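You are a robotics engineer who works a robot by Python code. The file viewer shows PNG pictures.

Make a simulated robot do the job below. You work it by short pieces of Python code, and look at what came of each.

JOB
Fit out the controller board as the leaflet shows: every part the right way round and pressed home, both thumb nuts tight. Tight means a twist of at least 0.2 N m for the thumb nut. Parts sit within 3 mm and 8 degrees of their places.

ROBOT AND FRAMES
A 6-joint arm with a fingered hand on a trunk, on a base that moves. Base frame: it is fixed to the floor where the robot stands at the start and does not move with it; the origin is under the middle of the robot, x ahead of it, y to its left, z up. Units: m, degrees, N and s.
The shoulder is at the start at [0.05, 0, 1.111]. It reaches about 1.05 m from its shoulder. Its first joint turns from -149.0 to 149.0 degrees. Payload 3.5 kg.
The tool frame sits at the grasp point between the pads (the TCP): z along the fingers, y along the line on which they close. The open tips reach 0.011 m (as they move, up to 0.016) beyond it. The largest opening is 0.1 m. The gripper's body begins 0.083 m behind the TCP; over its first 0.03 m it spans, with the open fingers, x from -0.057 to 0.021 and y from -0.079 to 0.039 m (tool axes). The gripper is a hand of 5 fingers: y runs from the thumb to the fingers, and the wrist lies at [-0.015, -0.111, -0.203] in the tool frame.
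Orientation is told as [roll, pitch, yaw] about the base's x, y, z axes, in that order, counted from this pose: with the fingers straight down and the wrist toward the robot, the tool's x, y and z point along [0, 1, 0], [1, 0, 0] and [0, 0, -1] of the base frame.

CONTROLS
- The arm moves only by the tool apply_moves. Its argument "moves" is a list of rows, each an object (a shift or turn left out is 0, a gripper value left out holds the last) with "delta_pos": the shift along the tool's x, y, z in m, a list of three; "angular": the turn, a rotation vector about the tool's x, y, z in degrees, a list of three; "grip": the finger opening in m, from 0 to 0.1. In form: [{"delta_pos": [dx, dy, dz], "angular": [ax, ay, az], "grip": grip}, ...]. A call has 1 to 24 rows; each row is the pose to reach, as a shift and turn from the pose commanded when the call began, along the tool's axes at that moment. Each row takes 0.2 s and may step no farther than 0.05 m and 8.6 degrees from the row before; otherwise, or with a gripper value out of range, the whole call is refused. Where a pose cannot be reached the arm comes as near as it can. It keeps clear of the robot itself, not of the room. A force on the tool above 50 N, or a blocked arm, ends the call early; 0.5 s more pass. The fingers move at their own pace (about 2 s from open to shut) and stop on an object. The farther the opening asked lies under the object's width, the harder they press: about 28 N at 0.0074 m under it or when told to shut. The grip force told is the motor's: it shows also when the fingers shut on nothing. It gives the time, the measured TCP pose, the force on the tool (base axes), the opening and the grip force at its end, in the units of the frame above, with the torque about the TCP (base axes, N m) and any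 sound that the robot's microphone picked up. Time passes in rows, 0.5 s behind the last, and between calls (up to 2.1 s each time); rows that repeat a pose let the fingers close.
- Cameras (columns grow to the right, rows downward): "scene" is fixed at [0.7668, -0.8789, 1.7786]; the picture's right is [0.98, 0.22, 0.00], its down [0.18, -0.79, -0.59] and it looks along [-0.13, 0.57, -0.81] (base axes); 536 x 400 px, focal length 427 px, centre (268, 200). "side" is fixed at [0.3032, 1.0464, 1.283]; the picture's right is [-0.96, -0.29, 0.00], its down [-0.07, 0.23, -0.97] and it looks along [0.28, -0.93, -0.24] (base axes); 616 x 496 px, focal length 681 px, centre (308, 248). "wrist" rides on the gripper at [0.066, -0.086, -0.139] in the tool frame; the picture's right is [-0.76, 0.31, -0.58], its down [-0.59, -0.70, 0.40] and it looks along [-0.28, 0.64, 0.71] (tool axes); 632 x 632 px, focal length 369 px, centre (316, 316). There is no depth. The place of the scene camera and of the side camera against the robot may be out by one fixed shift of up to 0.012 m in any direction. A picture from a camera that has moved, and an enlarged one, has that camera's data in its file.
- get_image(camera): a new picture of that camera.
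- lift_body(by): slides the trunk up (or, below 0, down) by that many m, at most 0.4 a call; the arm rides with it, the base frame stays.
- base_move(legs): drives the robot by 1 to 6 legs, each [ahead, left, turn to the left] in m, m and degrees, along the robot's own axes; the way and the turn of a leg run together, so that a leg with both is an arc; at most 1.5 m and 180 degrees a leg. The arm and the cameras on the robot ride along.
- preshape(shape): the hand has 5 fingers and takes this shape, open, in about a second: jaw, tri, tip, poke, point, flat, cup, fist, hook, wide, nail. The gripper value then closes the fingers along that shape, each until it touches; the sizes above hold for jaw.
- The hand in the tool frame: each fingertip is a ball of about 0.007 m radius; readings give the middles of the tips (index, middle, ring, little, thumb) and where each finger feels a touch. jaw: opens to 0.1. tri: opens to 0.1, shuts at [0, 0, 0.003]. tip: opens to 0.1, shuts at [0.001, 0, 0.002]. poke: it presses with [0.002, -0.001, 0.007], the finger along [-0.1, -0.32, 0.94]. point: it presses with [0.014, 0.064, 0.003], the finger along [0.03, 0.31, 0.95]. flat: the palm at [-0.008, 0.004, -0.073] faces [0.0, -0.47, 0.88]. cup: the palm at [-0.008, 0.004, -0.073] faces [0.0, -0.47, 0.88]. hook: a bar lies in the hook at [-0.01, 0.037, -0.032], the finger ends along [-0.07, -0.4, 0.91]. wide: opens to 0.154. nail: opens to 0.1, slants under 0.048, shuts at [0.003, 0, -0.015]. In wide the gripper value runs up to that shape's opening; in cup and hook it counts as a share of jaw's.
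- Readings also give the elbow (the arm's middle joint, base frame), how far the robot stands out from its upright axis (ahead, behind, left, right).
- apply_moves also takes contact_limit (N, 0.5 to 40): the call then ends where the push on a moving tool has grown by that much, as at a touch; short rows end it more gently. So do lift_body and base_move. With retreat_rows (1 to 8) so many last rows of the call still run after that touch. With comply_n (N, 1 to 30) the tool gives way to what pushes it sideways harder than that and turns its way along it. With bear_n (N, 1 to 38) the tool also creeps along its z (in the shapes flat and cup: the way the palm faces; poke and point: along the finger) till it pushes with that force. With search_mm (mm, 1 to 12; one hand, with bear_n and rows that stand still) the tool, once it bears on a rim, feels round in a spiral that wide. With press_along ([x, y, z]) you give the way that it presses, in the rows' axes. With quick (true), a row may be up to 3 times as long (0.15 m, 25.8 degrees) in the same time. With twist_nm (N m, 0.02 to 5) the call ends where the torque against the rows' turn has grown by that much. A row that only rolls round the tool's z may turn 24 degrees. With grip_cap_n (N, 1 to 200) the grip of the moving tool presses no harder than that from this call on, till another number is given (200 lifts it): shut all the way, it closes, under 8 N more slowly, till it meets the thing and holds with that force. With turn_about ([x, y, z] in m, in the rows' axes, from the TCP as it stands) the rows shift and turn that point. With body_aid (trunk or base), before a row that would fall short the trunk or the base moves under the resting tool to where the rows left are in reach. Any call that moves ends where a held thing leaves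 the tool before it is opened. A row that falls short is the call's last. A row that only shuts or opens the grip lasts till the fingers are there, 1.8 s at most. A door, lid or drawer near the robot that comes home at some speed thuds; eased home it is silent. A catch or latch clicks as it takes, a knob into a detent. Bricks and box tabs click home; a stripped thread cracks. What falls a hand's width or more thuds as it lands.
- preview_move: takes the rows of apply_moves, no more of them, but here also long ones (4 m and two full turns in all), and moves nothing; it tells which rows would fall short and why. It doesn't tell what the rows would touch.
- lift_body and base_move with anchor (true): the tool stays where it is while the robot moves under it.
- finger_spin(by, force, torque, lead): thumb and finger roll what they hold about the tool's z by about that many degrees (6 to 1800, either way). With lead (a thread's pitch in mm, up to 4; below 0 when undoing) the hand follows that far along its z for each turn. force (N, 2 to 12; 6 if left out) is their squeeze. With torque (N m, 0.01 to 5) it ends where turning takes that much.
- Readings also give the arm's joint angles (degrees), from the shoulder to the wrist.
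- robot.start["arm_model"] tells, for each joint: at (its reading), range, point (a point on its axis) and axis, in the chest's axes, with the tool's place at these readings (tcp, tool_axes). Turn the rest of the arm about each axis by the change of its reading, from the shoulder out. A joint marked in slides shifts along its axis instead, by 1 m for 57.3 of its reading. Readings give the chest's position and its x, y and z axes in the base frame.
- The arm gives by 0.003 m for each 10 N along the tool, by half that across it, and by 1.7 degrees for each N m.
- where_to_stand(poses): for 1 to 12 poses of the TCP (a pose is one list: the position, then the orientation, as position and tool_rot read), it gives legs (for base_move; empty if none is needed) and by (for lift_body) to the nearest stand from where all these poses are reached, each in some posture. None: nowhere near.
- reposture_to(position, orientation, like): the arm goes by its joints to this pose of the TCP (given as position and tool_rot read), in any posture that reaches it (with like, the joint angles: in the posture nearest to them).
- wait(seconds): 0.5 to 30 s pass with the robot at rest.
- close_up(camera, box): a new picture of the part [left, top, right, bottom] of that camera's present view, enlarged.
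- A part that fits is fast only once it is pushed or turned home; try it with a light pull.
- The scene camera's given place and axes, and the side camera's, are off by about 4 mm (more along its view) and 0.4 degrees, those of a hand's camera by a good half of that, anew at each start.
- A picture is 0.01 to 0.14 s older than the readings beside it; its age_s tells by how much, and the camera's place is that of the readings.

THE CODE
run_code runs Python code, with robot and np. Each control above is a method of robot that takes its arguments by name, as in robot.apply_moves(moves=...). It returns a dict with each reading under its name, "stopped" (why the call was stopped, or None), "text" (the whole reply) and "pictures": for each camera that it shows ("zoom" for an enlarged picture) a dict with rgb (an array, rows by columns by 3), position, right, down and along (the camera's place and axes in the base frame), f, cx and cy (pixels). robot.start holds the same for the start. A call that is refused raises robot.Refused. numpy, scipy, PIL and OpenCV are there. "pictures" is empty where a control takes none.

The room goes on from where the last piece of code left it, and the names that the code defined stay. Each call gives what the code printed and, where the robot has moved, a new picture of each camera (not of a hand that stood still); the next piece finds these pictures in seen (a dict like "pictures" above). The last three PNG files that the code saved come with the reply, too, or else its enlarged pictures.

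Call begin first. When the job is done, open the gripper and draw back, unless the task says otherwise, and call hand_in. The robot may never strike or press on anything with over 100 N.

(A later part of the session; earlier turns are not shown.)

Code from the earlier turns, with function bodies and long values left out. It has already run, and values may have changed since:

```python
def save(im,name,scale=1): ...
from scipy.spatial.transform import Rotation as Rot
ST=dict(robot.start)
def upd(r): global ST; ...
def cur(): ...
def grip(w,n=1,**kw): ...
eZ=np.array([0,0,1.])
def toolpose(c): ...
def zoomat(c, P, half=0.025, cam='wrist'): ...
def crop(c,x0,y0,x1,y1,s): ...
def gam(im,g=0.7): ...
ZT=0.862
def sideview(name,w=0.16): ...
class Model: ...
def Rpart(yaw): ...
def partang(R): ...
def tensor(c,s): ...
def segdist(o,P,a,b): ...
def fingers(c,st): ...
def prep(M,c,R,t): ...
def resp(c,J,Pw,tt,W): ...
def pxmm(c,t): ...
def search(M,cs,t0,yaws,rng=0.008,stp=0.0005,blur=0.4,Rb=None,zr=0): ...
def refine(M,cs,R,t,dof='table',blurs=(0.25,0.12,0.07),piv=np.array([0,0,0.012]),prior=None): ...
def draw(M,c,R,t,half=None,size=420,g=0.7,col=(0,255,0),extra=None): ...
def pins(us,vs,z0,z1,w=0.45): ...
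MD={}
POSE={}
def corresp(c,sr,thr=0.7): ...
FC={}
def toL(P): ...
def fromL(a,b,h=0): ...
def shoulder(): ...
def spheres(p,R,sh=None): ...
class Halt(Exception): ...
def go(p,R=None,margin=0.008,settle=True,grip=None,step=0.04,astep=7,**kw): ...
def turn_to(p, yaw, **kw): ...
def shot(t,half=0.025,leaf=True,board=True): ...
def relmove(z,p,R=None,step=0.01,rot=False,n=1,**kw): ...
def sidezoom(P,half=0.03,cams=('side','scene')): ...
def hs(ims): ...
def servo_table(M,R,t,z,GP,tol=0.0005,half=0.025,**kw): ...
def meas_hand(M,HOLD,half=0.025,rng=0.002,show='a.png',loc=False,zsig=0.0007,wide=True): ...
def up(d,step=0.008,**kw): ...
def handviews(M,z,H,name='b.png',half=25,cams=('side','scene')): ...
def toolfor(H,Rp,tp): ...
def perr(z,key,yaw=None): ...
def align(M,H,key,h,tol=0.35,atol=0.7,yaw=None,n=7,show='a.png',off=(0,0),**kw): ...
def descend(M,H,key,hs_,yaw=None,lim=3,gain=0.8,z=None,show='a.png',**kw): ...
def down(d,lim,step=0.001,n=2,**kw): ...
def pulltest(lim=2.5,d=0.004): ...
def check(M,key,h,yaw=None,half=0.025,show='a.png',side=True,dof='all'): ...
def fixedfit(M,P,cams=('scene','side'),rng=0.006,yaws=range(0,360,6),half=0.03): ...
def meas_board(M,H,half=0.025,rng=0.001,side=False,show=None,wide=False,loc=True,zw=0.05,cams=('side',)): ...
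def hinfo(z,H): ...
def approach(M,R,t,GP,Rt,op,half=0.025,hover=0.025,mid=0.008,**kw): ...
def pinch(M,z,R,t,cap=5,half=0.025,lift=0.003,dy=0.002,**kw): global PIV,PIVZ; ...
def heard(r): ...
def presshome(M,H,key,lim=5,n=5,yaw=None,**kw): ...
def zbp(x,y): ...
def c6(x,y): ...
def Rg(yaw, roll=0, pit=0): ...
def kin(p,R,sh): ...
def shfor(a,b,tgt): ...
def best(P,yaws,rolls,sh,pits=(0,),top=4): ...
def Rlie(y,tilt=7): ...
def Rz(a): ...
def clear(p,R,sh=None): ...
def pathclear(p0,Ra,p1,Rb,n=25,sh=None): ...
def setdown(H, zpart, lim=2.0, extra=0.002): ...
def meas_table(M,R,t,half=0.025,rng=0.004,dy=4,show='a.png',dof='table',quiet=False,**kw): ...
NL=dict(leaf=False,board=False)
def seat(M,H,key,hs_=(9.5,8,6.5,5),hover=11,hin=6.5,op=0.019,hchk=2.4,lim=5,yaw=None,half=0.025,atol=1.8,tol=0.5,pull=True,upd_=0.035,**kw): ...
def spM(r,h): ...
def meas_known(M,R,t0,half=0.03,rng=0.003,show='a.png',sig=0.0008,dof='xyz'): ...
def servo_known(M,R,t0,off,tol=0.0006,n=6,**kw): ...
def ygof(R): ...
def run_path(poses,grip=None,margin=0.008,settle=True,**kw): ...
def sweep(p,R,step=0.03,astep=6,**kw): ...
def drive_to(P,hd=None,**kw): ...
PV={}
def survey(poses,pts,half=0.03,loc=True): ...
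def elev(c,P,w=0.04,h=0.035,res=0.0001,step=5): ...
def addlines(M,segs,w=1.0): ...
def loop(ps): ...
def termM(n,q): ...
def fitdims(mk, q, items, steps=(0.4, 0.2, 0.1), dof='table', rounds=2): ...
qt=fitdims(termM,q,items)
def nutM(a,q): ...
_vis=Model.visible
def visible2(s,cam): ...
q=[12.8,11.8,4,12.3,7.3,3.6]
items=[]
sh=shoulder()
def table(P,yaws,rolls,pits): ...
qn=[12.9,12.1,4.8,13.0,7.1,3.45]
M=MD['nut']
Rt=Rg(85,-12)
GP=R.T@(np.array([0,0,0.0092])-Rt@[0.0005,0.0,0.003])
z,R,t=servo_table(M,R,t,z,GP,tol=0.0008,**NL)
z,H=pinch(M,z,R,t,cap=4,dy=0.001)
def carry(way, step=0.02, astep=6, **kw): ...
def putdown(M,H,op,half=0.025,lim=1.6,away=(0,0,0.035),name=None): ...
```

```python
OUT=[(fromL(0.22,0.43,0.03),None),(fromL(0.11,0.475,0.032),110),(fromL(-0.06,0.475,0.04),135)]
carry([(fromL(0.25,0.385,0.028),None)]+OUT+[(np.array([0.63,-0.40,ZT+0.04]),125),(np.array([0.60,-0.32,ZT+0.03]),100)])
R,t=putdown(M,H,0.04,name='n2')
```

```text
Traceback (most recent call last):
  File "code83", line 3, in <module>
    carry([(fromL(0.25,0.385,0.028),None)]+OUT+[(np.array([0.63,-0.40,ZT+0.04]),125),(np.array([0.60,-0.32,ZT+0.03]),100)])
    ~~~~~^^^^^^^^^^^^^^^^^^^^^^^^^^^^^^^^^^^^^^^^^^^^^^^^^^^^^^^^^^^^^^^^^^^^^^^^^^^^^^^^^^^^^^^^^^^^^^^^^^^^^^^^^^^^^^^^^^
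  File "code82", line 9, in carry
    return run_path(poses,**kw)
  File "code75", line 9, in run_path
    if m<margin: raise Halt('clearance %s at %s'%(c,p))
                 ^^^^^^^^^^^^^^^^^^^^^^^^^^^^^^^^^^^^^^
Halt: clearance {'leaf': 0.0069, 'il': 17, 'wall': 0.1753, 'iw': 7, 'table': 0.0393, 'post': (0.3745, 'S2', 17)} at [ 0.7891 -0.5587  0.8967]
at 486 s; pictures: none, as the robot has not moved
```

```python
def plan(way,step=0.02,astep=6,start=None):
    p0,Rc=cur() if start is None else start;y0,rest=ygof(Rc);poses=[]
    for p,y in way:
        p=np.asarray(p,float);y=y0 if y is None else y0+((y-y0+180)%360-180)
        n=int(max(1,np.ceil(np.linalg.norm(p-p0)/step),np.ceil(abs(y-y0)/astep)))
        seg=[(p0+(p-p0)*(i+1)/n,Rz(y0+(y-y0)*(i+1)/n)@rest) for i in range(n)];p0,y0=p,y;poses+=seg
        cs=[clear(*q) for q in seg];ks=[kin(*q,shoulder()) for q in seg]
        print('seg leaf',min((c['leaf'],c['il']) for c in cs),'wall',min(c['wall'] for c in cs),'table',min(c['table'] for c in cs),'L %.3f-%.3f j5 %.0f-%.0f'%(min(k[0] for k in ks),max(k[0] for k in ks),min(k[1] for k in ks),max(k[1] for k in ks)))
    return poses
OUT=[(fromL(0.21,0.435,0.03),None),(fromL(0.10,0.505,0.032),115),(fromL(-0.08,0.505,0.04),148)]
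ps=plan([(fromL(0.25,0.385,0.028),None)]+OUT+[(np.array([0.62,-0.42,ZT+0.04]),130),(np.array([0.60,-0.32,ZT+0.03]),100)])
run_path(ps,margin=0.012)
R,t=putdown(M,H,0.04,name='n2')
```

```text
seg leaf (0.0427, 28) wall 0.0348 table 0.0326 L 0.716-0.716 j5 52-52
seg leaf (0.0373, 27) wall 0.0447 table 0.0331 L 0.653-0.700 j5 52-52
seg leaf (0.0213, 7) wall 0.092 table 0.0349 L 0.574-0.641 j5 54-68
seg leaf (0.0322, 7) wall 0.1463 table 0.0374 L 0.513-0.566 j5 70-81
seg leaf (0.0934, 12) wall 0.2726 table 0.0446 L 0.519-0.571 j5 62-78
seg leaf (0.1218, 12) wall 0.3604 table 0.0346 L 0.575-0.616 j5 43-58
hold [ 2.05  1.62 12.71] ang [-1.37 -1.12 25.12] score 0.542 w 0.0228 gf 4.1 touch [[-0.0013, 0.0145, 0.0039], [0.0012, -0.01, 0.002]]
down [0.6, -0.3232, 0.8755] F [-0.4, 0.1, 0.9] stopped in row 7: the force on the tool changed by as much as was asked; the commanded pose now lies on the row's line, as far along as the tool got []
hold [ 2.27  1.79 12.49] ang [-0.31  0.32 25.19] score 0.456 w 0.0228 gf 4.5 touch [[-0.0001, 0.0138, 0.0046], [0.0009, -0.0108, 0.0024]]
[ 0.6007 -0.3211  0.8625]
table fit [ 0.5989 -0.3227  0.862 ] yaw 25.03 score 0.478 n 0 corr [0. 0. 0.]
at 502 s; pictures: scene, wrist, side, a.png, b.png
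```

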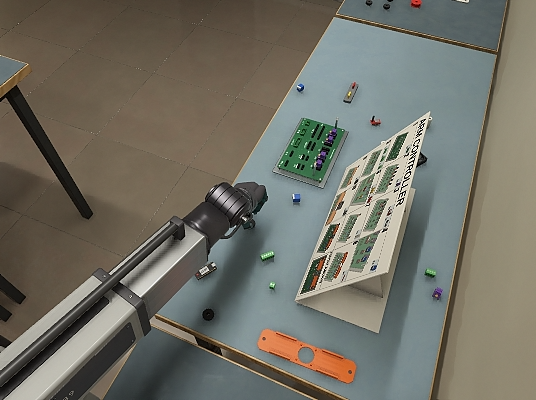

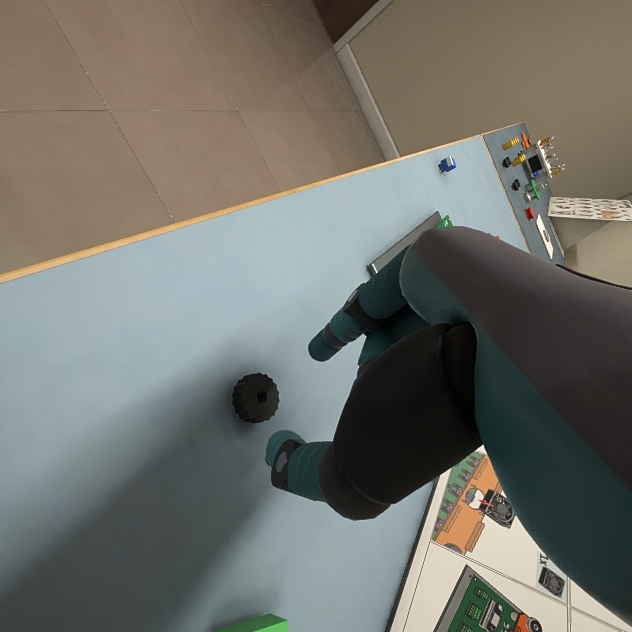

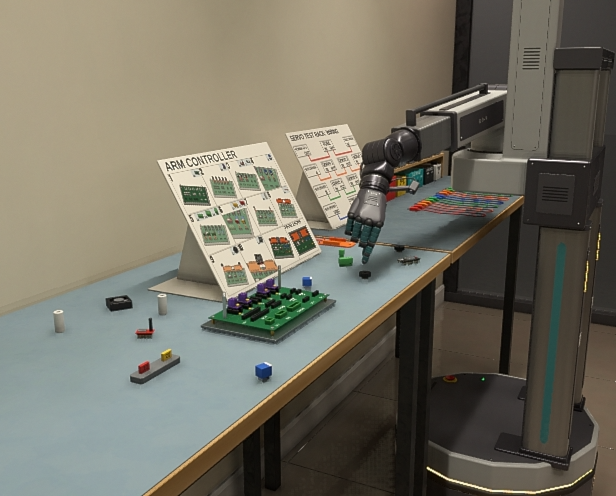

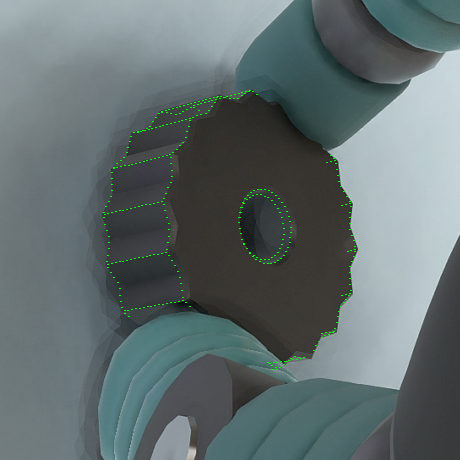

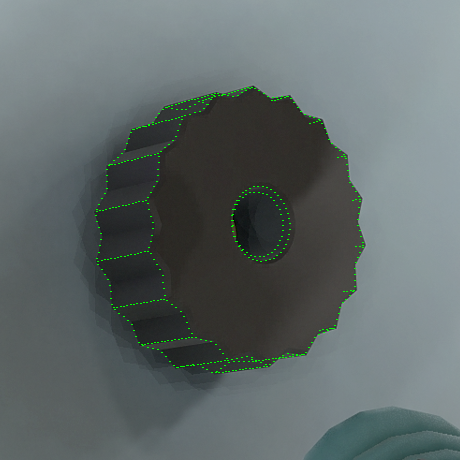

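```python
ps=plan([(np.array([0.62,-0.42,ZT+0.055]),130),(fromL(-0.08,0.505,0.055),148),(fromL(0.10,0.505,0.05),115),(fromL(0.21,0.435,0.05),85),(fromL(0.26,0.38,0.05),82)]);run_path(ps,grip=0.034,margin=0.012)
M=MD['drv'];R,t=POSE['d5'];Rt=Rg(82,-30,-10)
off=R@[0,-0.0006,0.013]-Rt@[0.0005,0,0.003]
print(clear(t+off,Rt),kin(t+off,Rt,shoulder()))
go(fromL(0.275,0.35,0.045),Rt,step=0.01,contact_limit=4);go(t+off+[0,0,0.024],Rt,step=0.01,contact_limit=4)
z,R1,t1=meas_known(M,R,t,half=0.025,dof='tablez');print(partang(R1))
```

```text
seg leaf (0.1219, 12) wall 0.3463 table 0.0533 L 0.569-0.598 j5 47-63
seg leaf (0.1, 23) wall 0.2629 table 0.0596 L 0.511-0.560 j5 65-82
seg leaf (0.0297, 7) wall 0.135 table 0.0546 L 0.516-0.571 j5 70-81
seg leaf (0.0284, 7) wall 0.0745 table 0.0546 L 0.582-0.651 j5 53-67
seg leaf (0.0447, 27) wall 0.0238 table 0.0546 L 0.669-0.721 j5 52-53
{'leaf': 0.0262, 'il': 27, 'wall': 0.0123, 'iw': 17, 'table': 0.0132, 'post': (0.3505, 'fan', 15)} (np.float64(0.7582677777316882), np.float64(26.323617396344492))
known fit off [-0.12 -1.08 -1.24] score 0.626
[ 0.      0.     69.5425]
at 515 s; pictures: scene, wrist, side, a.png
```

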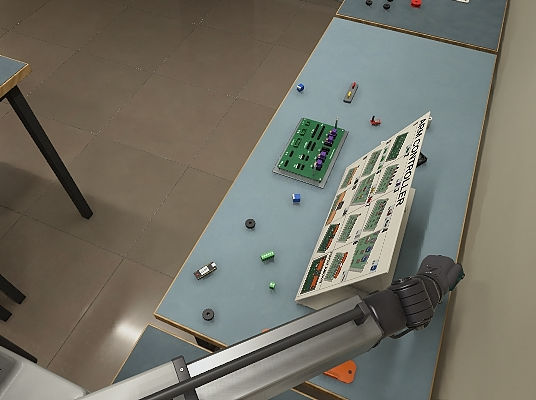

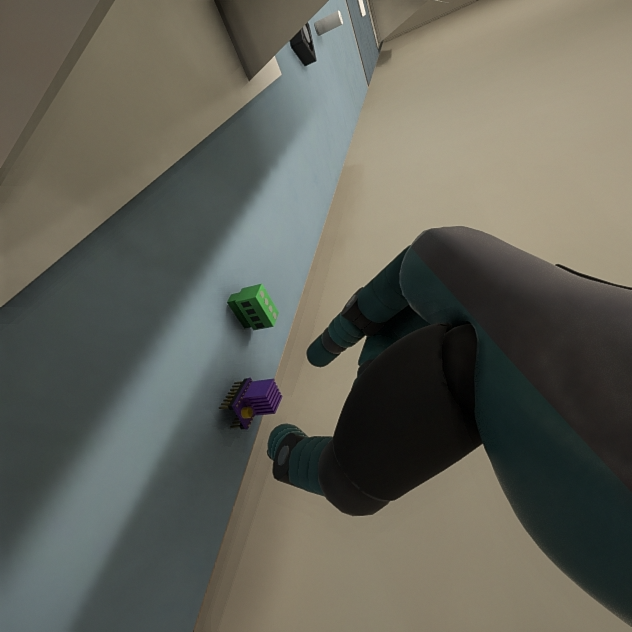

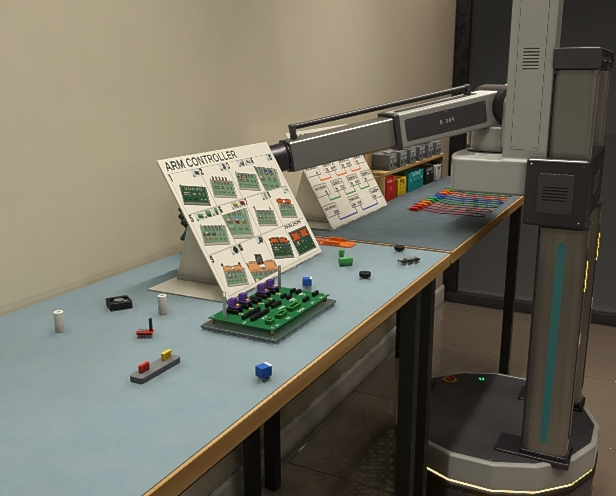

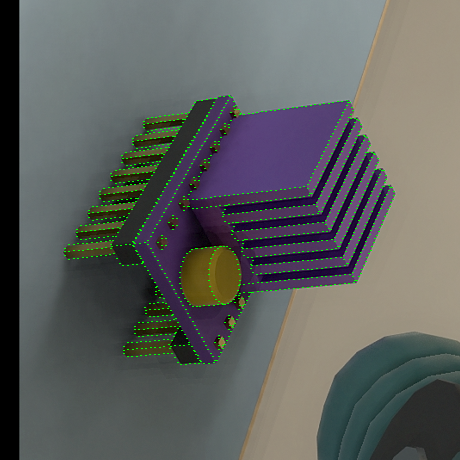

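```python
z,R1,t1=servo_known(M,R,t,off+[0,0,0.008],tol=0.0015,half=0.025,n=3)
z,R1,t1=servo_known(M,R,t,off+[0,0,0.0004],tol=0.0007,half=0.025)
z,H=pinch(M,z,R1,t1,cap=3.5,dy=0.001,lift=0.003)
print(ST['fingertips'])
```

```text
known fit off [-0.1  -1.06 -1.25] score 0.622
known fit off [-0.23 -1.29 -1.86] score 0.639
servo rest [0.61 1.11 0.81]
known fit off [-0.21 -1.28 -1.87] score 0.641
known fit off [ 0.47 -0.69 -1.2 ] score 0.613
known fit off [-0.   -0.77 -0.86] score 0.649
servo rest [-0.59  0.06 -0.3 ]
hold [ 5.92  1.15 14.51] ang [-0.18 -8.63 77.33] score 0.711 w 0.0187 gf 3.4 touch [[0.0012, 0.0103, 0.0032], [0.0007, -0.0079, 0.0033]]
[[0.001, 0.0143, 0.0029], [-0.0089, -0.015, -0.0415], [-0.0231, -0.0178, -0.0487], [-0.032, -0.0175, -0.0569], [-0.0002, -0.0146, 0.0032]]
at 520 s; pictures: scene, wrist, side, a.png
```

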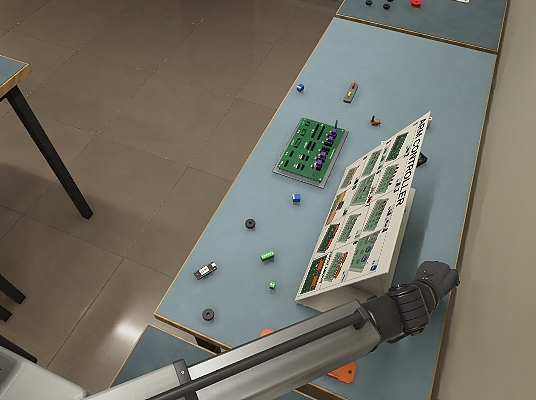

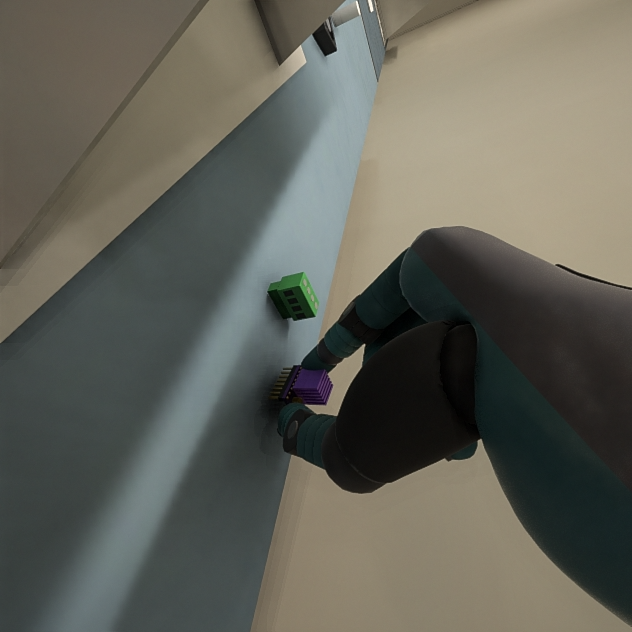

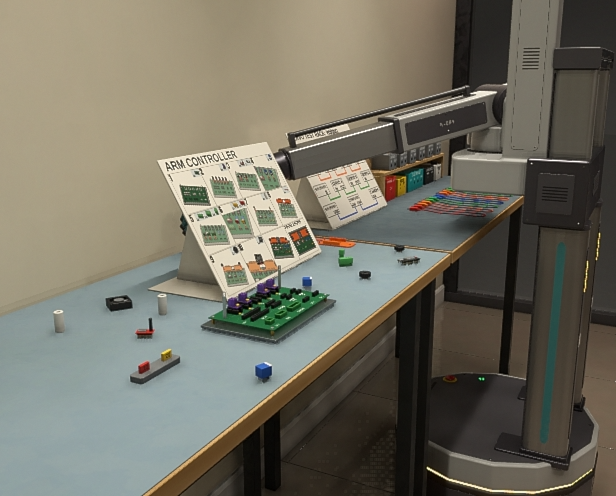

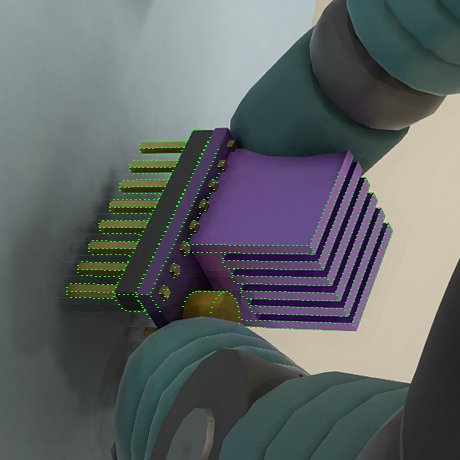

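```python
def level(z,H):
    Rp,tp=z['part'];Rw=Rot.align_vectors([eZ],[Rp[:,2]])[0].as_matrix();p,Rt=cur();go(p,Rw@Rt,astep=3,margin=0.004)
go(fromL(0.265,0.33,0.022),step=0.008,contact_limit=4)
go(fromL(0.225,0.42,0.025),step=0.012)
z,H=meas_board(M,H,rng=0.0015,loc=False,wide=True);hinfo(z,H)
level(z,H)
z,H=meas_board(M,H,rng=0.0015,loc=False,show='a.png');hinfo(z,H);print(ST['tool_rot'])
ps=plan([(fromL(0.21,0.435,0.035),90),(fromL(0.10,0.49,0.036),130),(fromL(-0.08,0.49,0.045),165),(np.array([0.64,-0.42,ZT+0.045]),140),(np.array([0.67,-0.31,ZT+0.03]),100)])
```

```text
hold [ 6.1   2.23 14.47] ang [ 0.61 -8.72 75.43] score 0.714 w 0.0228 gf 3.4 touch [[0.0006, 0.0111, 0.0034], [0.0013, -0.0081, 0.0045]]
hold [ 6.18  2.3  14.44] ang [-0.05 -0.26 75.48] score 0.699 w 0.0228 gf 3.4 touch [[0.0015, 0.0109, 0.0032], [0.001, -0.0076, 0.0039]]
[-29.6, -1.1, 81.6]
seg leaf (0.0262, 22) wall 0.0869 table 0.0322 L 0.612-0.621 j5 35-37
seg leaf (0.0138, 7) wall 0.1141 table 0.0375 L 0.558-0.601 j5 40-65
seg leaf (0.0227, 7) wall 0.1534 table 0.0392 L 0.514-0.552 j5 67-82
seg leaf (0.0812, 12) wall 0.2608 table 0.0473 L 0.516-0.545 j5 54-78
seg leaf (0.0949, 23) wall 0.3499 table 0.0323 L 0.550-0.621 j5 31-49
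at 526 s; pictures: scene, wrist, side, a.png
```

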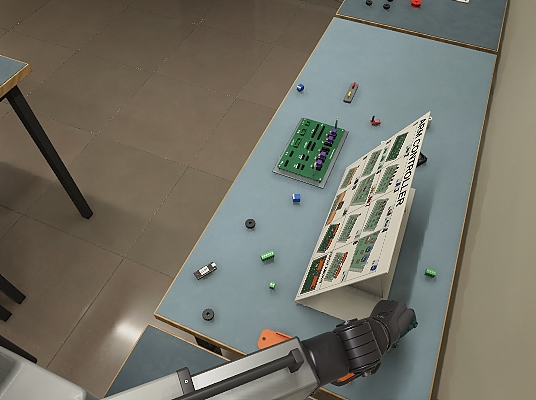

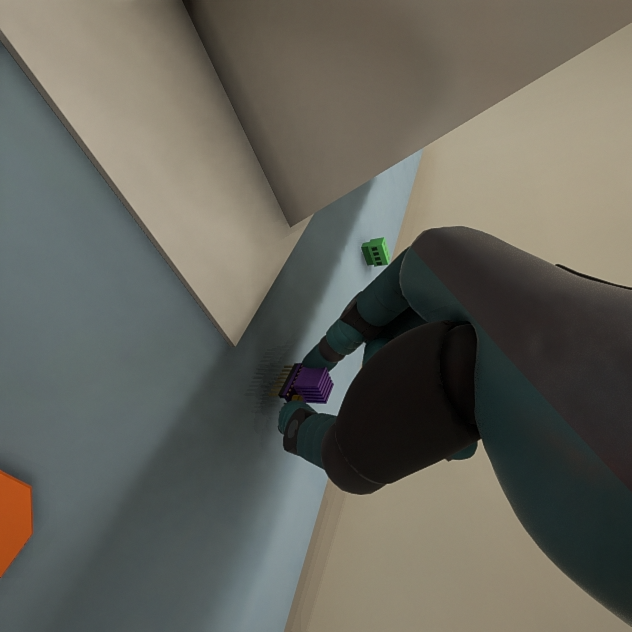

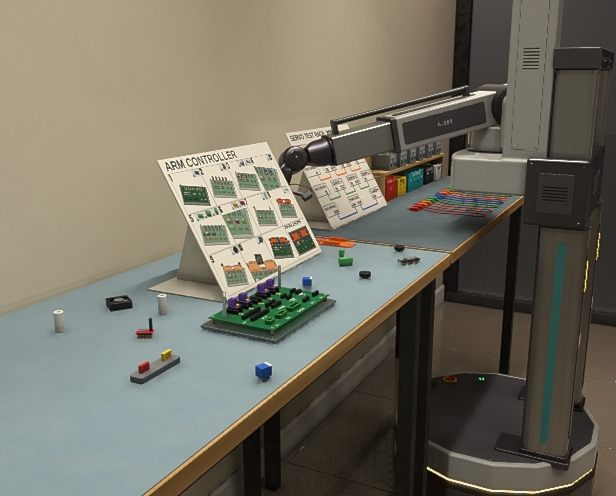

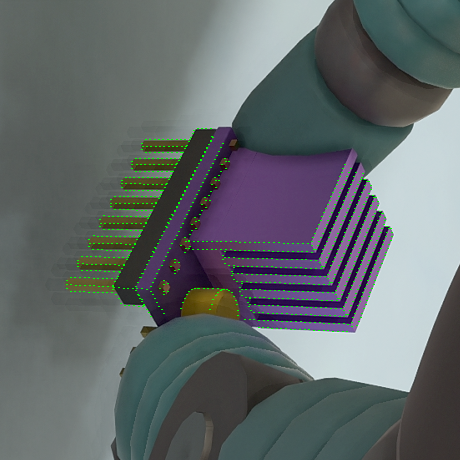

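```python
ps=plan([(fromL(0.18,0.445,0.035),88),(fromL(0.07,0.485,0.036),125),(fromL(-0.08,0.49,0.045),165),(np.array([0.64,-0.42,ZT+0.045]),140),(np.array([0.67,-0.31,ZT+0.03]),100)])
run_path(ps,margin=0.015)
R,t=putdown(M,H,0.034,name='d5')
```

```text
seg leaf (0.0242, 22) wall 0.0937 table 0.0305 L 0.583-0.614 j5 33-35
seg leaf (0.0256, 2) wall 0.1428 table 0.0375 L 0.529-0.572 j5 38-58
seg leaf (0.03, 17) wall 0.1927 table 0.0395 L 0.514-0.525 j5 62-82
seg leaf (0.0812, 12) wall 0.2608 table 0.0473 L 0.516-0.545 j5 54-78
seg leaf (0.0949, 23) wall 0.3499 table 0.0323 L 0.550-0.621 j5 31-49
hold [-2.42  6.85 14.42] ang [-38.99 -32.63  99.47] score 0.082 w 0.0178 gf 4.0 touch [[0.001, 0.0083, 0.0027], [-0.0003, -0.0031, 0.0026]]
t 535.0 p [0.6725, -0.3097, 0.8824] rot [-29.8, -1.4, 100.0] F [-0.7, -0.7, 1.0] T [-0.02, 0.02, 0.03] w 0.0193 gf 3.4 stop stopped in row 4: the force on the tool changed by as much as was asked; the commanded pose now lies on the row's line, as far along as the tool got
Traceback (most recent call last):
  File "code88", line 4, in <module>
    R,t=putdown(M,H,0.034,name='d5')
        ~~~~~~~^^^^^^^^^^^^^^^^^^^^^
  File "code82", line 12, in putdown
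    r=setdown(H,ZT,lim=lim,extra=0.002)
  File "code54", line 5, in setdown
    if d>0.006: go(p-[0,0,d-0.004],step=0.008,contact_limit=4,margin=0.002)
                ~~^^^^^^^^^^^^^^^^^^^^^^^^^^^^^^^^^^^^^^^^^^^^^^^^^^^^^^^^^
  File "code26", line 41, in go
    if r['stopped']: brief(); raise Halt(r['stopped'])
                              ^^^^^^^^^^^^^^^^^^^^^^^^
Halt: stopped in row 4: the force on the tool changed by as much as was asked; the commanded pose now lies on the row's line, as far along as the tool got
at 535 s; pictures: scene, wrist, side, 1031_zoom.png
```

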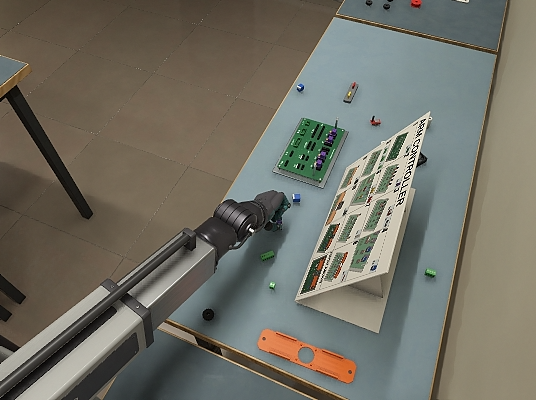

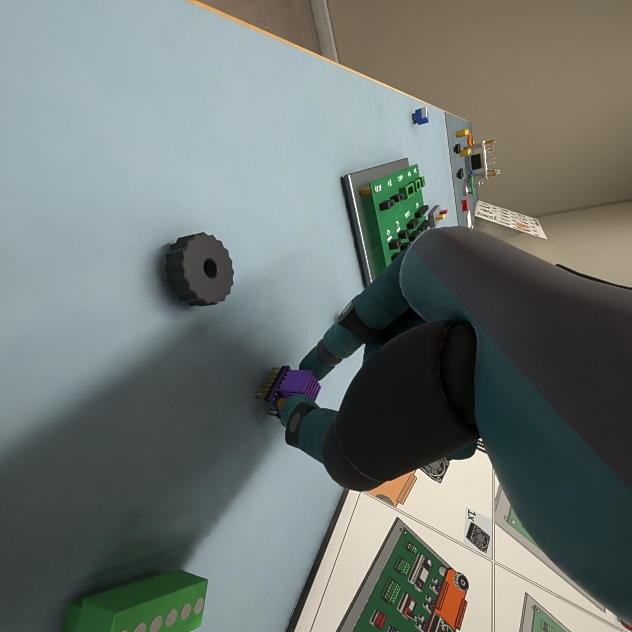

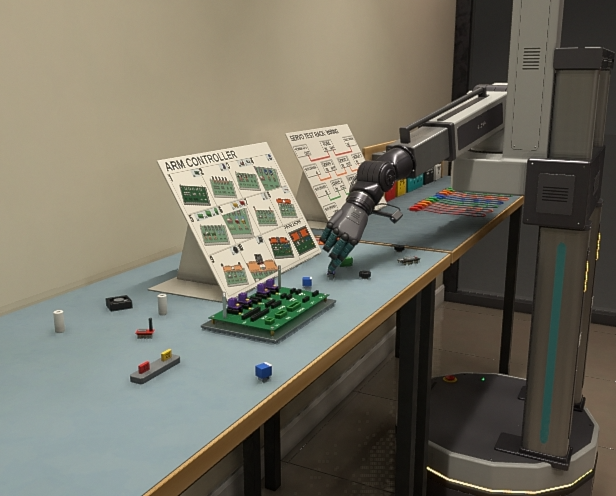

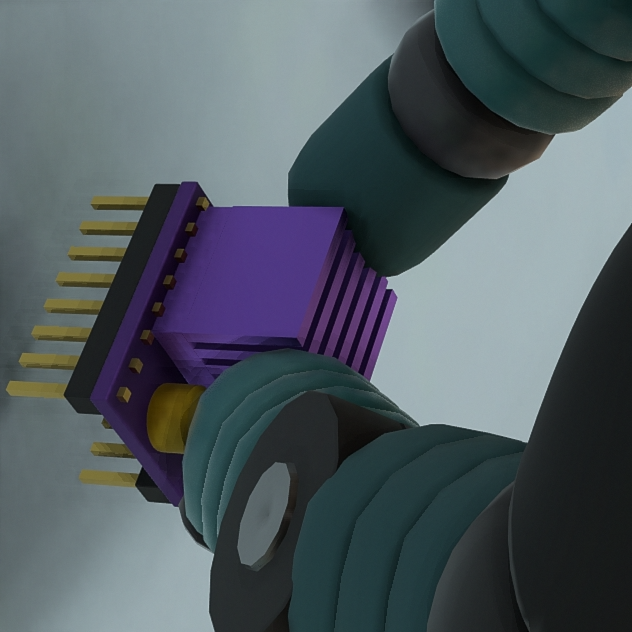

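```python
z=shot(cur()[0]-[0,0,0.02],0.028,**NL);p,Rt=toolpose(z)
b=search(M,[z],np.array([p[0],p[1],ZT]),range(76,112,3),0.008,zr=0.001)[0]
R,t,s=refine(M,[z],b[2],b[3],'all');print(partang(R),t,s);save(draw(M,z,R,t,size=460),'a.png')
if s>0.45 and abs(partang(R)[:2]).max()<14:
    grip(0.02,1);grip(0.034,2);p,Rt=cur();go(p+[0,0,0.035],step=0.008,contact_limit=3,margin=0.002)
    z,R,t=meas_table(M,Rpart(partang(R)[2]),np.array([t[0],t[1],ZT]),show='b.png',rng=0.006,dy=10,**NL);POSE['d5']=(R,t)
```

```text
[ 0.0407 -3.1475 96.6195] [ 0.6712 -0.3104  0.862 ] 0.5665471730320641
table fit [ 0.6721 -0.3118  0.862 ] yaw 95.95 score 0.549 n 0 corr [0. 0. 0.]
at 539 s; pictures: scene, wrist, side, a.png, b.png
```

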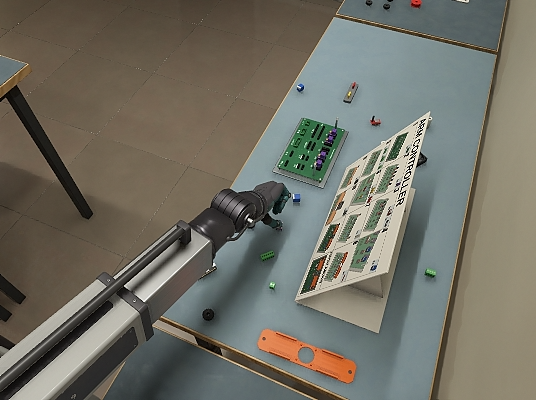

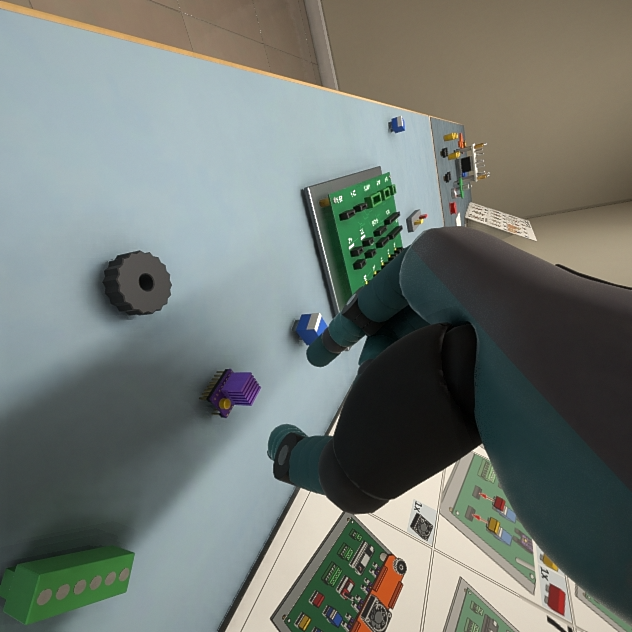

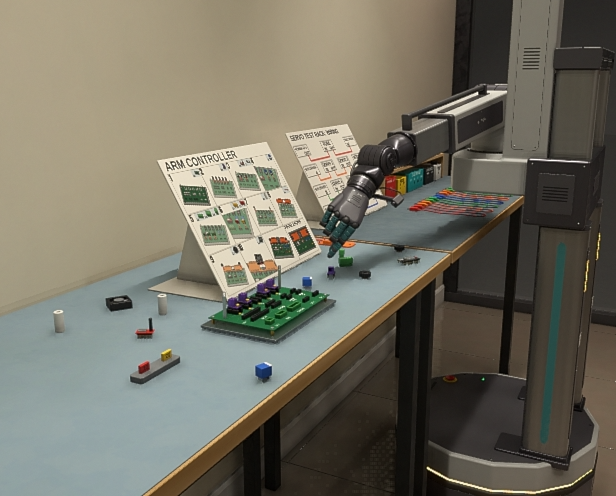

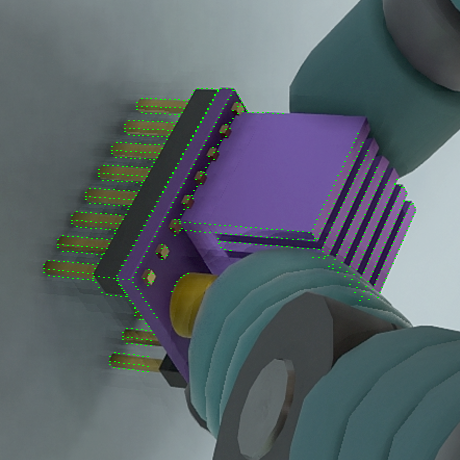

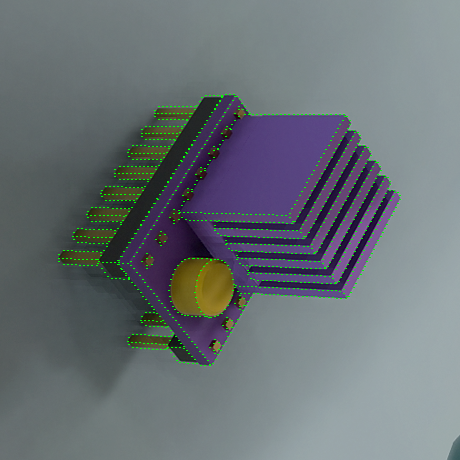

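```python
M=MD['t4']
ps=plan([(np.array([0.64,-0.42,ZT+0.06]),140),(fromL(-0.08,0.49,0.06),165),(fromL(0.07,0.485,0.05),125),(fromL(0.18,0.445,0.05),90),(fromL(0.25,0.36,0.05),100)]);run_path(ps,grip=0.03,margin=0.012)
c=zoomat(FC['scene'],fromL(0.2686,0.239,0.01),0.03,'scene')
b=search(M,[c],fromL(0.2686,0.239),range(74,88,2),0.003,stp=0.0004,blur=0.5)[0];R,t,s=refine(M,[c],b[2],b[3],'table',blurs=(0.4,0.25));print(t,toL(t),partang(R),s);POSE['t4']=(R,t)
save(draw(M,c,R,t,size=300),'b.png')
for y,r_,pt in [(90,-20,-20),(95,-25,-15),(100,-25,-20),(100,-30,-15),(100,-35,-12),(105,-35,-12),(105,-40,-8),(110,-35,-10)]:
    Rt=Rg(y,r_,pt);P=t+[0,0,0.013]-Rt@[0.0005,0,0.003];print(y,r_,pt,np.round(kin(P,Rt,shoulder()),3),clear(P,Rt))
```

```text
seg leaf (0.1021, 23) wall 0.3376 table 0.0586 L 0.541-0.598 j5 34-55
seg leaf (0.0882, 12) wall 0.2483 table 0.0621 L 0.511-0.534 j5 59-83
seg leaf (0.0276, 17) wall 0.1864 table 0.0521 L 0.511-0.526 j5 59-80
seg leaf (0.0231, 2) wall 0.126 table 0.0521 L 0.532-0.581 j5 37-55
seg leaf (0.0276, 0) wall 0.0605 table 0.0521 L 0.600-0.698 j5 38-44
[ 1.0405 -0.361   0.862 ] [0.2694 0.2393 0.    ] [ 0.      0.     80.3042] 0.6474531726328744
90 -20 -20 [ 0.792 36.226] {'leaf': 0.022, 'il': 8, 'wall': 0.0246, 'iw': 17, 'table': 0.0087, 'post': (0.3108, 'fan', 15)}
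95 -25 -15 [ 0.793 37.006] {'leaf': 0.022, 'il': 27, 'wall': 0.0324, 'iw': 17, 'table': 0.0111, 'post': (0.3068, 'fan', 15)}
100 -25 -20 [ 0.799 41.378] {'leaf': 0.0392, 'il': 8, 'wall': 0.0197, 'iw': 7, 'table': 0.0081, 'post': (0.3113, 'fan', 15)}
100 -30 -15 [ 0.79  36.745] {'leaf': 0.0273, 'il': 27, 'wall': 0.0385, 'iw': 21, 'table': 0.0104, 'post': (0.3075, 'fan', 15)}
100 -35 -12 [ 0.781 32.177] {'leaf': 0.0171, 'il': 27, 'wall': 0.0449, 'iw': 21, 'table': 0.0113, 'post': (0.3053, 'fan', 15)}
105 -35 -12 [ 0.788 36.942] {'leaf': 0.0259, 'il': 27, 'wall': 0.0432, 'iw': 20, 'table': 0.0113, 'post': (0.3066, 'fan', 15)}
105 -40 -8 [ 0.779 32.401] {'leaf': 0.0149, 'il': 27, 'wall': 0.0474, 'iw': 23, 'table': 0.0126, 'post': (0.3041, 'fan', 15)}
110 -35 -10 [ 0.797 41.734] {'leaf': 0.0291, 'il': 27, 'wall': 0.0306, 'iw': 7, 'table': 0.0124, 'post': (0.3066, 'fan', 15)}
at 547 s; pictures: scene, wrist, side, b.png
```

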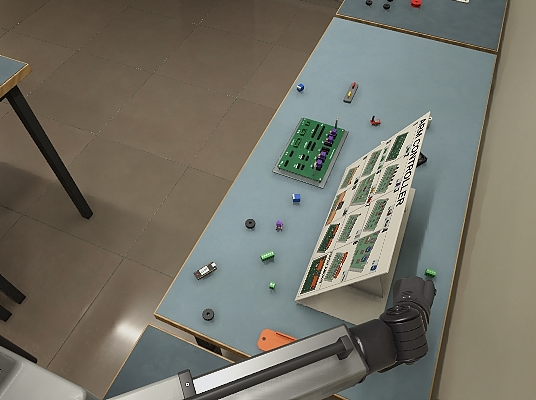

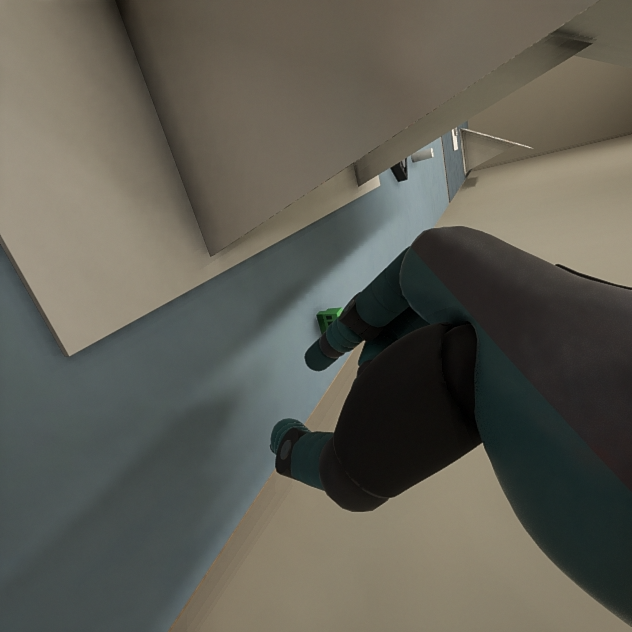

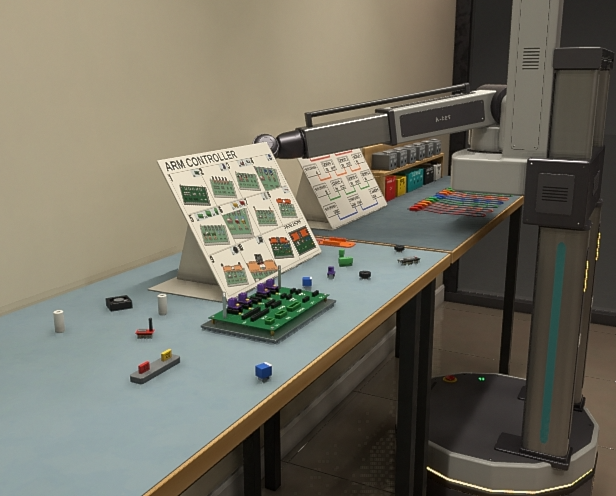

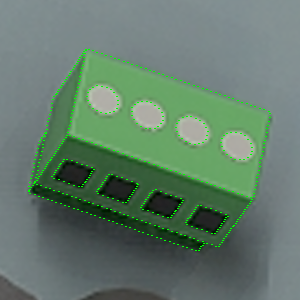

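```python
R,t=POSE['t4'];Rt=Rg(96,-27,-14);off=np.array([0,0,0.0133])-Rt@[0.0005,0,0.003]
go(fromL(0.265,0.33,0.045),Rt,step=0.01,contact_limit=4,grip=0.025);go(t+off+[0,0,0.02],Rt,step=0.01,contact_limit=4);print(clear(*cur()),ST['joint angles'])
z,R1,t1=servo_known(M,R,t,off+[0,0,0.008],tol=0.0015,half=0.025,n=3)
z,R1,t1=servo_known(M,R,t,off,tol=0.0007,half=0.025)
z,H=pinch(M,z,R1,t1,cap=3.5,dy=0.001,lift=0.003)
print(ST['fingertips'])
```

```text
{'leaf': 0.0139, 'il': 27, 'wall': 0.0388, 'iw': 17, 'table': 0.0318, 'post': (0.3093, 'fan', 15)} [-48.1, 79.3, 0.0, 17.5, 48.3, -37.3, -92.4]
known fit off [ 1.07 -1.07  0.76] score 0.567
known fit off [ 0.4  -0.94  0.36] score 0.543
servo rest [ 0.14  0.61 -1.31]
known fit off [ 0.4  -0.93  0.35] score 0.54
known fit off [ 0.75 -1.35 -0.21] score 0.541
servo rest [ 0.54 -0.22  0.06]
hold [ 7.98  2.92 14.97] ang [-0.07 -7.43 94.19] score 0.591 w 0.0135 gf 3.6 touch [[0.0009, 0.0127, 0.0009], [0.0002, -0.0011, 0.0045]]
[[0.0009, 0.018, 0.0035], [-0.0092, -0.0115, -0.0323], [-0.0227, -0.0167, -0.0411], [-0.0329, -0.0156, -0.0494], [0.0015, -0.0077, 0.0024]]
at 558 s; pictures: scene, wrist, side, a.png
```

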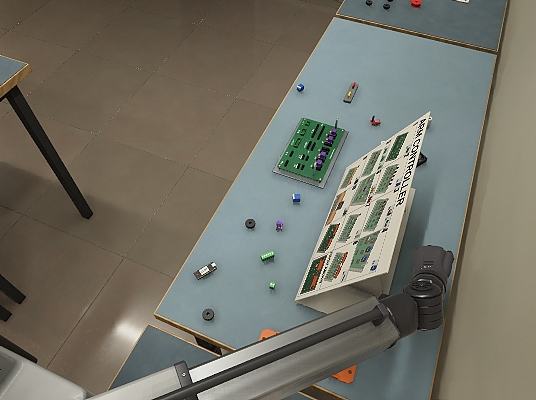

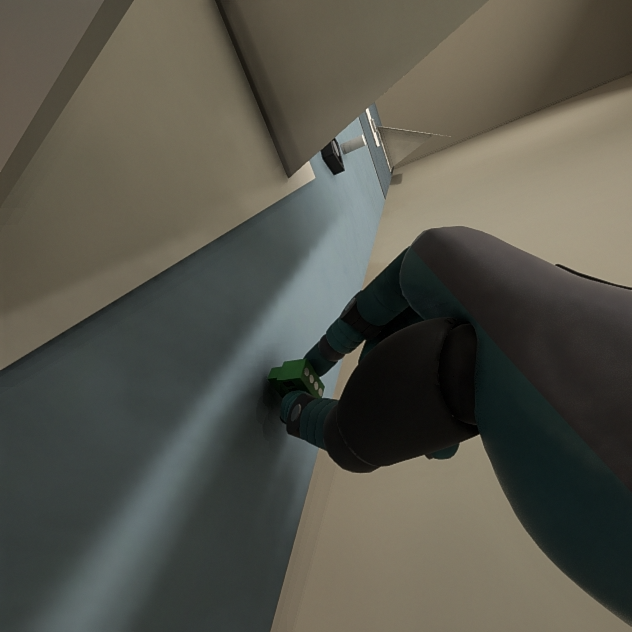

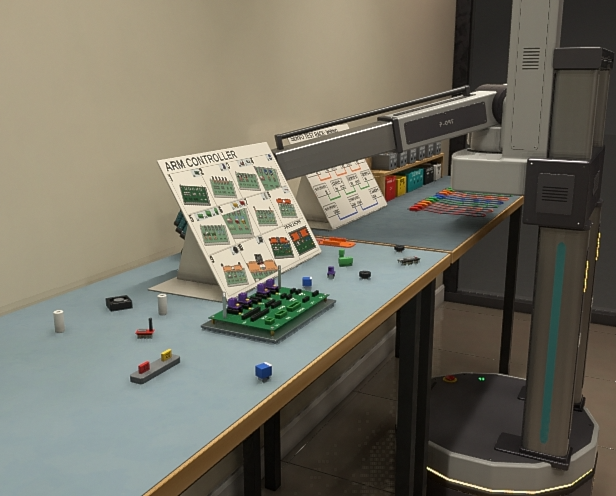

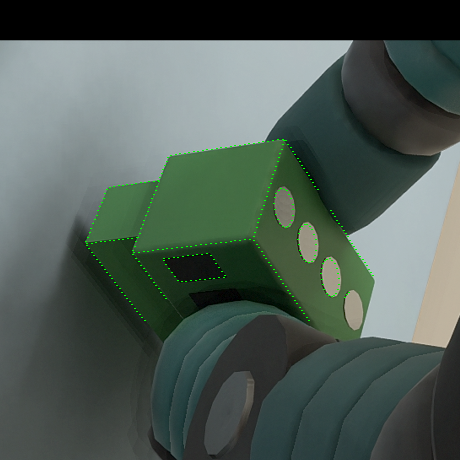

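```python
go(fromL(0.262,0.33,0.022),step=0.008,contact_limit=4)
go(fromL(0.235,0.41,0.025),step=0.012)
z,H=meas_board(M,H,rng=0.0015,loc=False,wide=True);hinfo(z,H)
level(z,H)
z,H=meas_board(M,H,rng=0.0015,loc=False,show='a.png');hinfo(z,H);print(ST['tool_rot'])
ps=plan([(fromL(0.18,0.445,0.035),90),(fromL(0.07,0.485,0.036),125),(fromL(-0.08,0.49,0.045),165),(np.array([0.62,-0.42,ZT+0.05]),140),(np.array([0.63,-0.32,ZT+0.05]),100),(np.array([0.615,-0.235,ZT+0.04]),75)])
```

```text
Traceback (most recent call last):
  File "code92", line 3, in <module>
    go(fromL(0.235,0.41,0.025),step=0.012)
    ~~^^^^^^^^^^^^^^^^^^^^^^^^^^^^^^^^^^^^
  File "code26", line 28, in go
    if m<margin: raise Halt('clearance %.4f %s'%(m,clear(p,R)))
                 ^^^^^^^^^^^^^^^^^^^^^^^^^^^^^^^^^^^^^^^^^^^^^^
Halt: clearance 0.0022 {'leaf': 0.0026, 'il': 27, 'wall': 0.0665, 'iw': 17, 'table': 0.0205, 'post': (0.4206, 'S2', 0)}
at 562 s; pictures: scene, wrist, side
```

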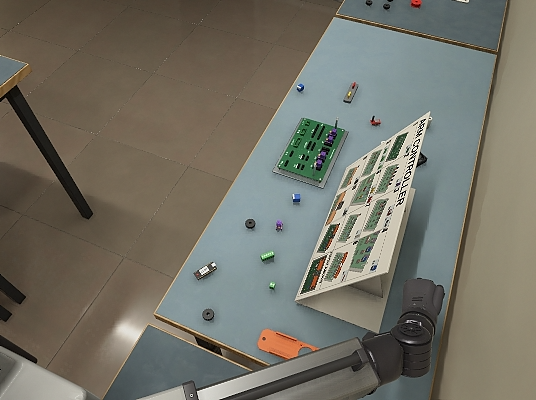

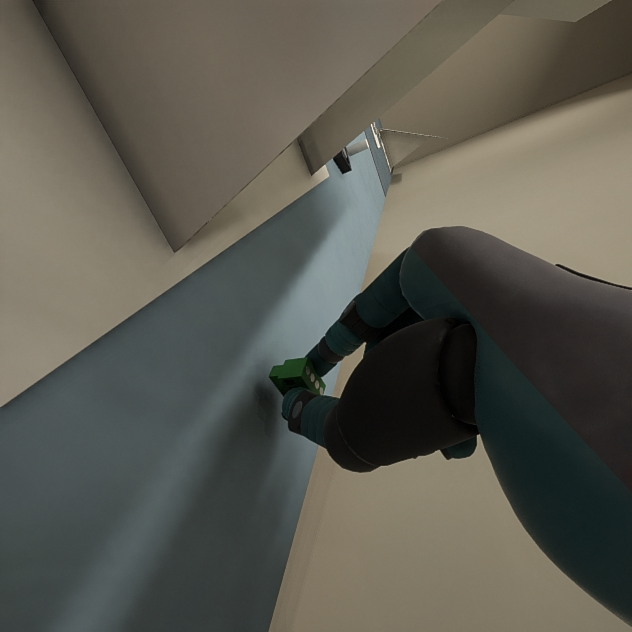

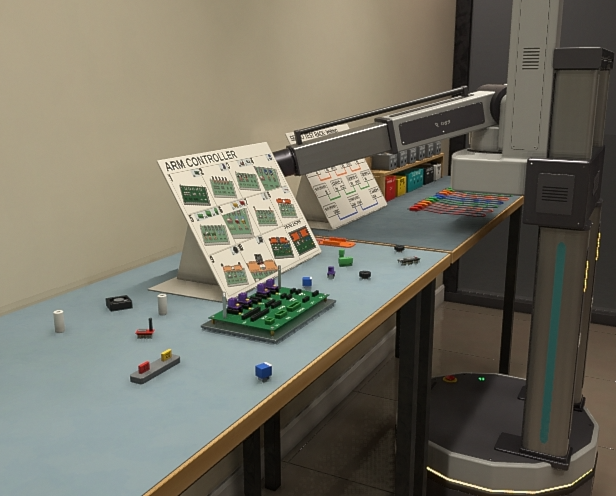

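```python
z,H=meas_board(M,H,rng=0.0015,loc=False,wide=True);hinfo(z,H)
level(z,H)
z,H=meas_board(M,H,rng=0.0015,loc=False,show='a.png');hinfo(z,H);print(ST['tool_rot'],clear(*cur()))
ps=plan([(fromL(0.23,0.39,0.03),88),(fromL(0.17,0.44,0.035),90),(fromL(0.07,0.48,0.036),125),(fromL(-0.08,0.49,0.045),165),(np.array([0.62,-0.42,ZT+0.05]),140),(np.array([0.63,-0.32,ZT+0.05]),100),(np.array([0.615,-0.235,ZT+0.04]),85)])
```

```text
hold [ 7.85  4.07 14.85] ang [ 0.18 -8.8  93.39] score 0.62 w 0.0123 gf 3.0 touch [[0.0, 0.0125, 0.0036], [0.001, -0.0007, 0.0043]]
hold [ 7.88  4.23 14.94] ang [-0.04 -0.42 93.75] score 0.584 w 0.0123 gf 3.2 touch [[0.0002, 0.0125, 0.0031], [0.0001, -0.001, 0.0037]]
[-26.6, -5.2, 96.2] {'leaf': 0.0329, 'il': 0, 'wall': 0.0439, 'iw': 17, 'table': 0.0232, 'post': (0.3688, 'S2', 0)}
seg leaf (0.0245, 0) wall 0.0507 table 0.0251 L 0.656-0.712 j5 37-40
seg leaf (0.0214, 22) wall 0.0864 table 0.0318 L 0.581-0.637 j5 37-37
seg leaf (0.0242, 17) wall 0.1504 table 0.0357 L 0.542-0.571 j5 40-62
seg leaf (0.0251, 17) wall 0.1765 table 0.0377 L 0.528-0.539 j5 65-86
seg leaf (0.0872, 12) wall 0.2492 table 0.0462 L 0.528-0.541 j5 57-82
seg leaf (0.1182, 12) wall 0.3559 table 0.0505 L 0.542-0.588 j5 30-51
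seg leaf (0.1404, 23) wall 0.4522 table 0.0405 L 0.603-0.673 j5 30-35
at 564 s; pictures: scene, wrist, side, a.png
```

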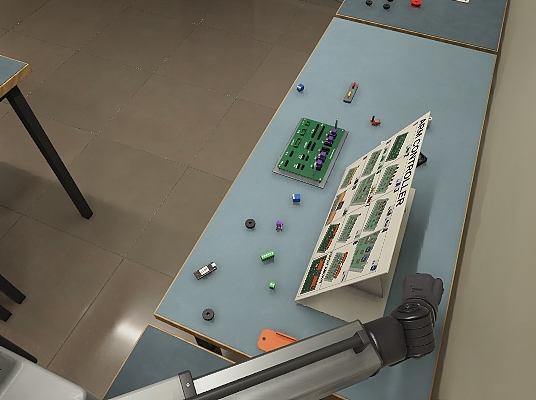

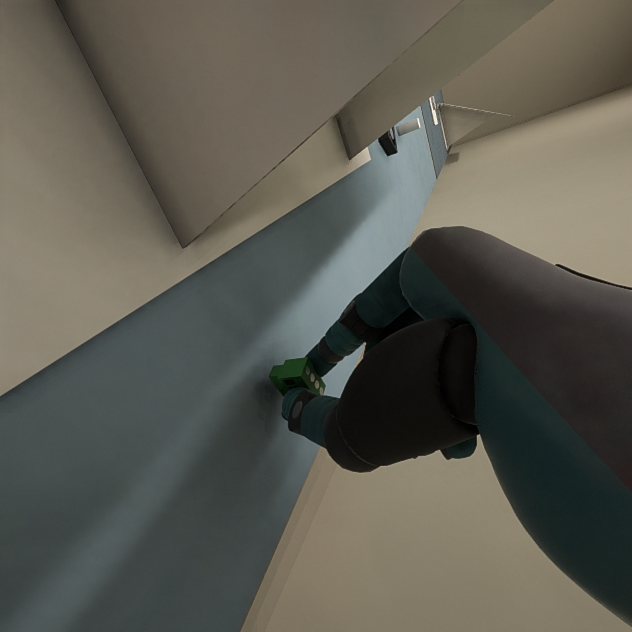

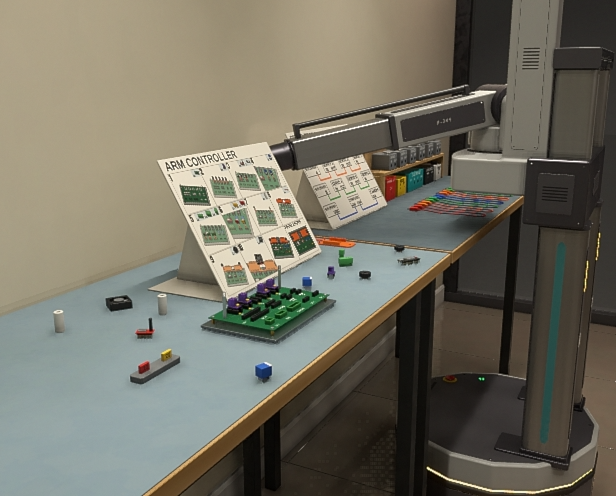

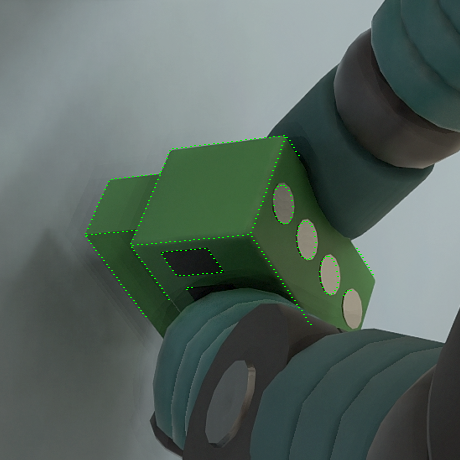

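```python
run_path(ps,margin=0.015)
z,H=meas_board(M,H,rng=0.003,loc=False,wide=True,show='a.png');hinfo(z,H)
assert z['score']>0.45
if abs(partang(z['part'][0])[:2]).max()>2: level(z,H)
p,Rt=cur();d=(p+Rt@H[1])[2]-ZT;go(p-[0,0,d-0.004],step=0.008,contact_limit=3,margin=0.002)
r=grip(0.0,3,grip_cap_n=1.2);upd(robot.wait(seconds=1))
z,H=meas_board(M,H,rng=0.003,loc=False,wide=True,show='a.png');hinfo(z,H);print(z['part'][1],ST['fingertips'])
```

```text
hold [ 7.81  4.24 15.07] ang [-0.36 -1.82 84.17] score 0.576 w 0.0122 gf 3.3 touch [[-0.0001, 0.0107, 0.0034], [0.001, -0.0001, 0.0037]]
hold [ 7.98  4.71 15.18] ang [-0.68 -4.01 82.84] score 0.544 w 0.0082 gf 0.5 touch [[-0.0004, 0.0122, 0.0034], [0.0009, -0.0003, 0.0034]]
[ 0.6158 -0.2299  0.8648] [[-0.0005, 0.0179, 0.0043], [-0.009, -0.0132, -0.037], [-0.0237, -0.0182, -0.0447], [-0.033, -0.0184, -0.0521], [0.0016, -0.0064, 0.0036]]
at 577 s; pictures: scene, wrist, side, a.png
```

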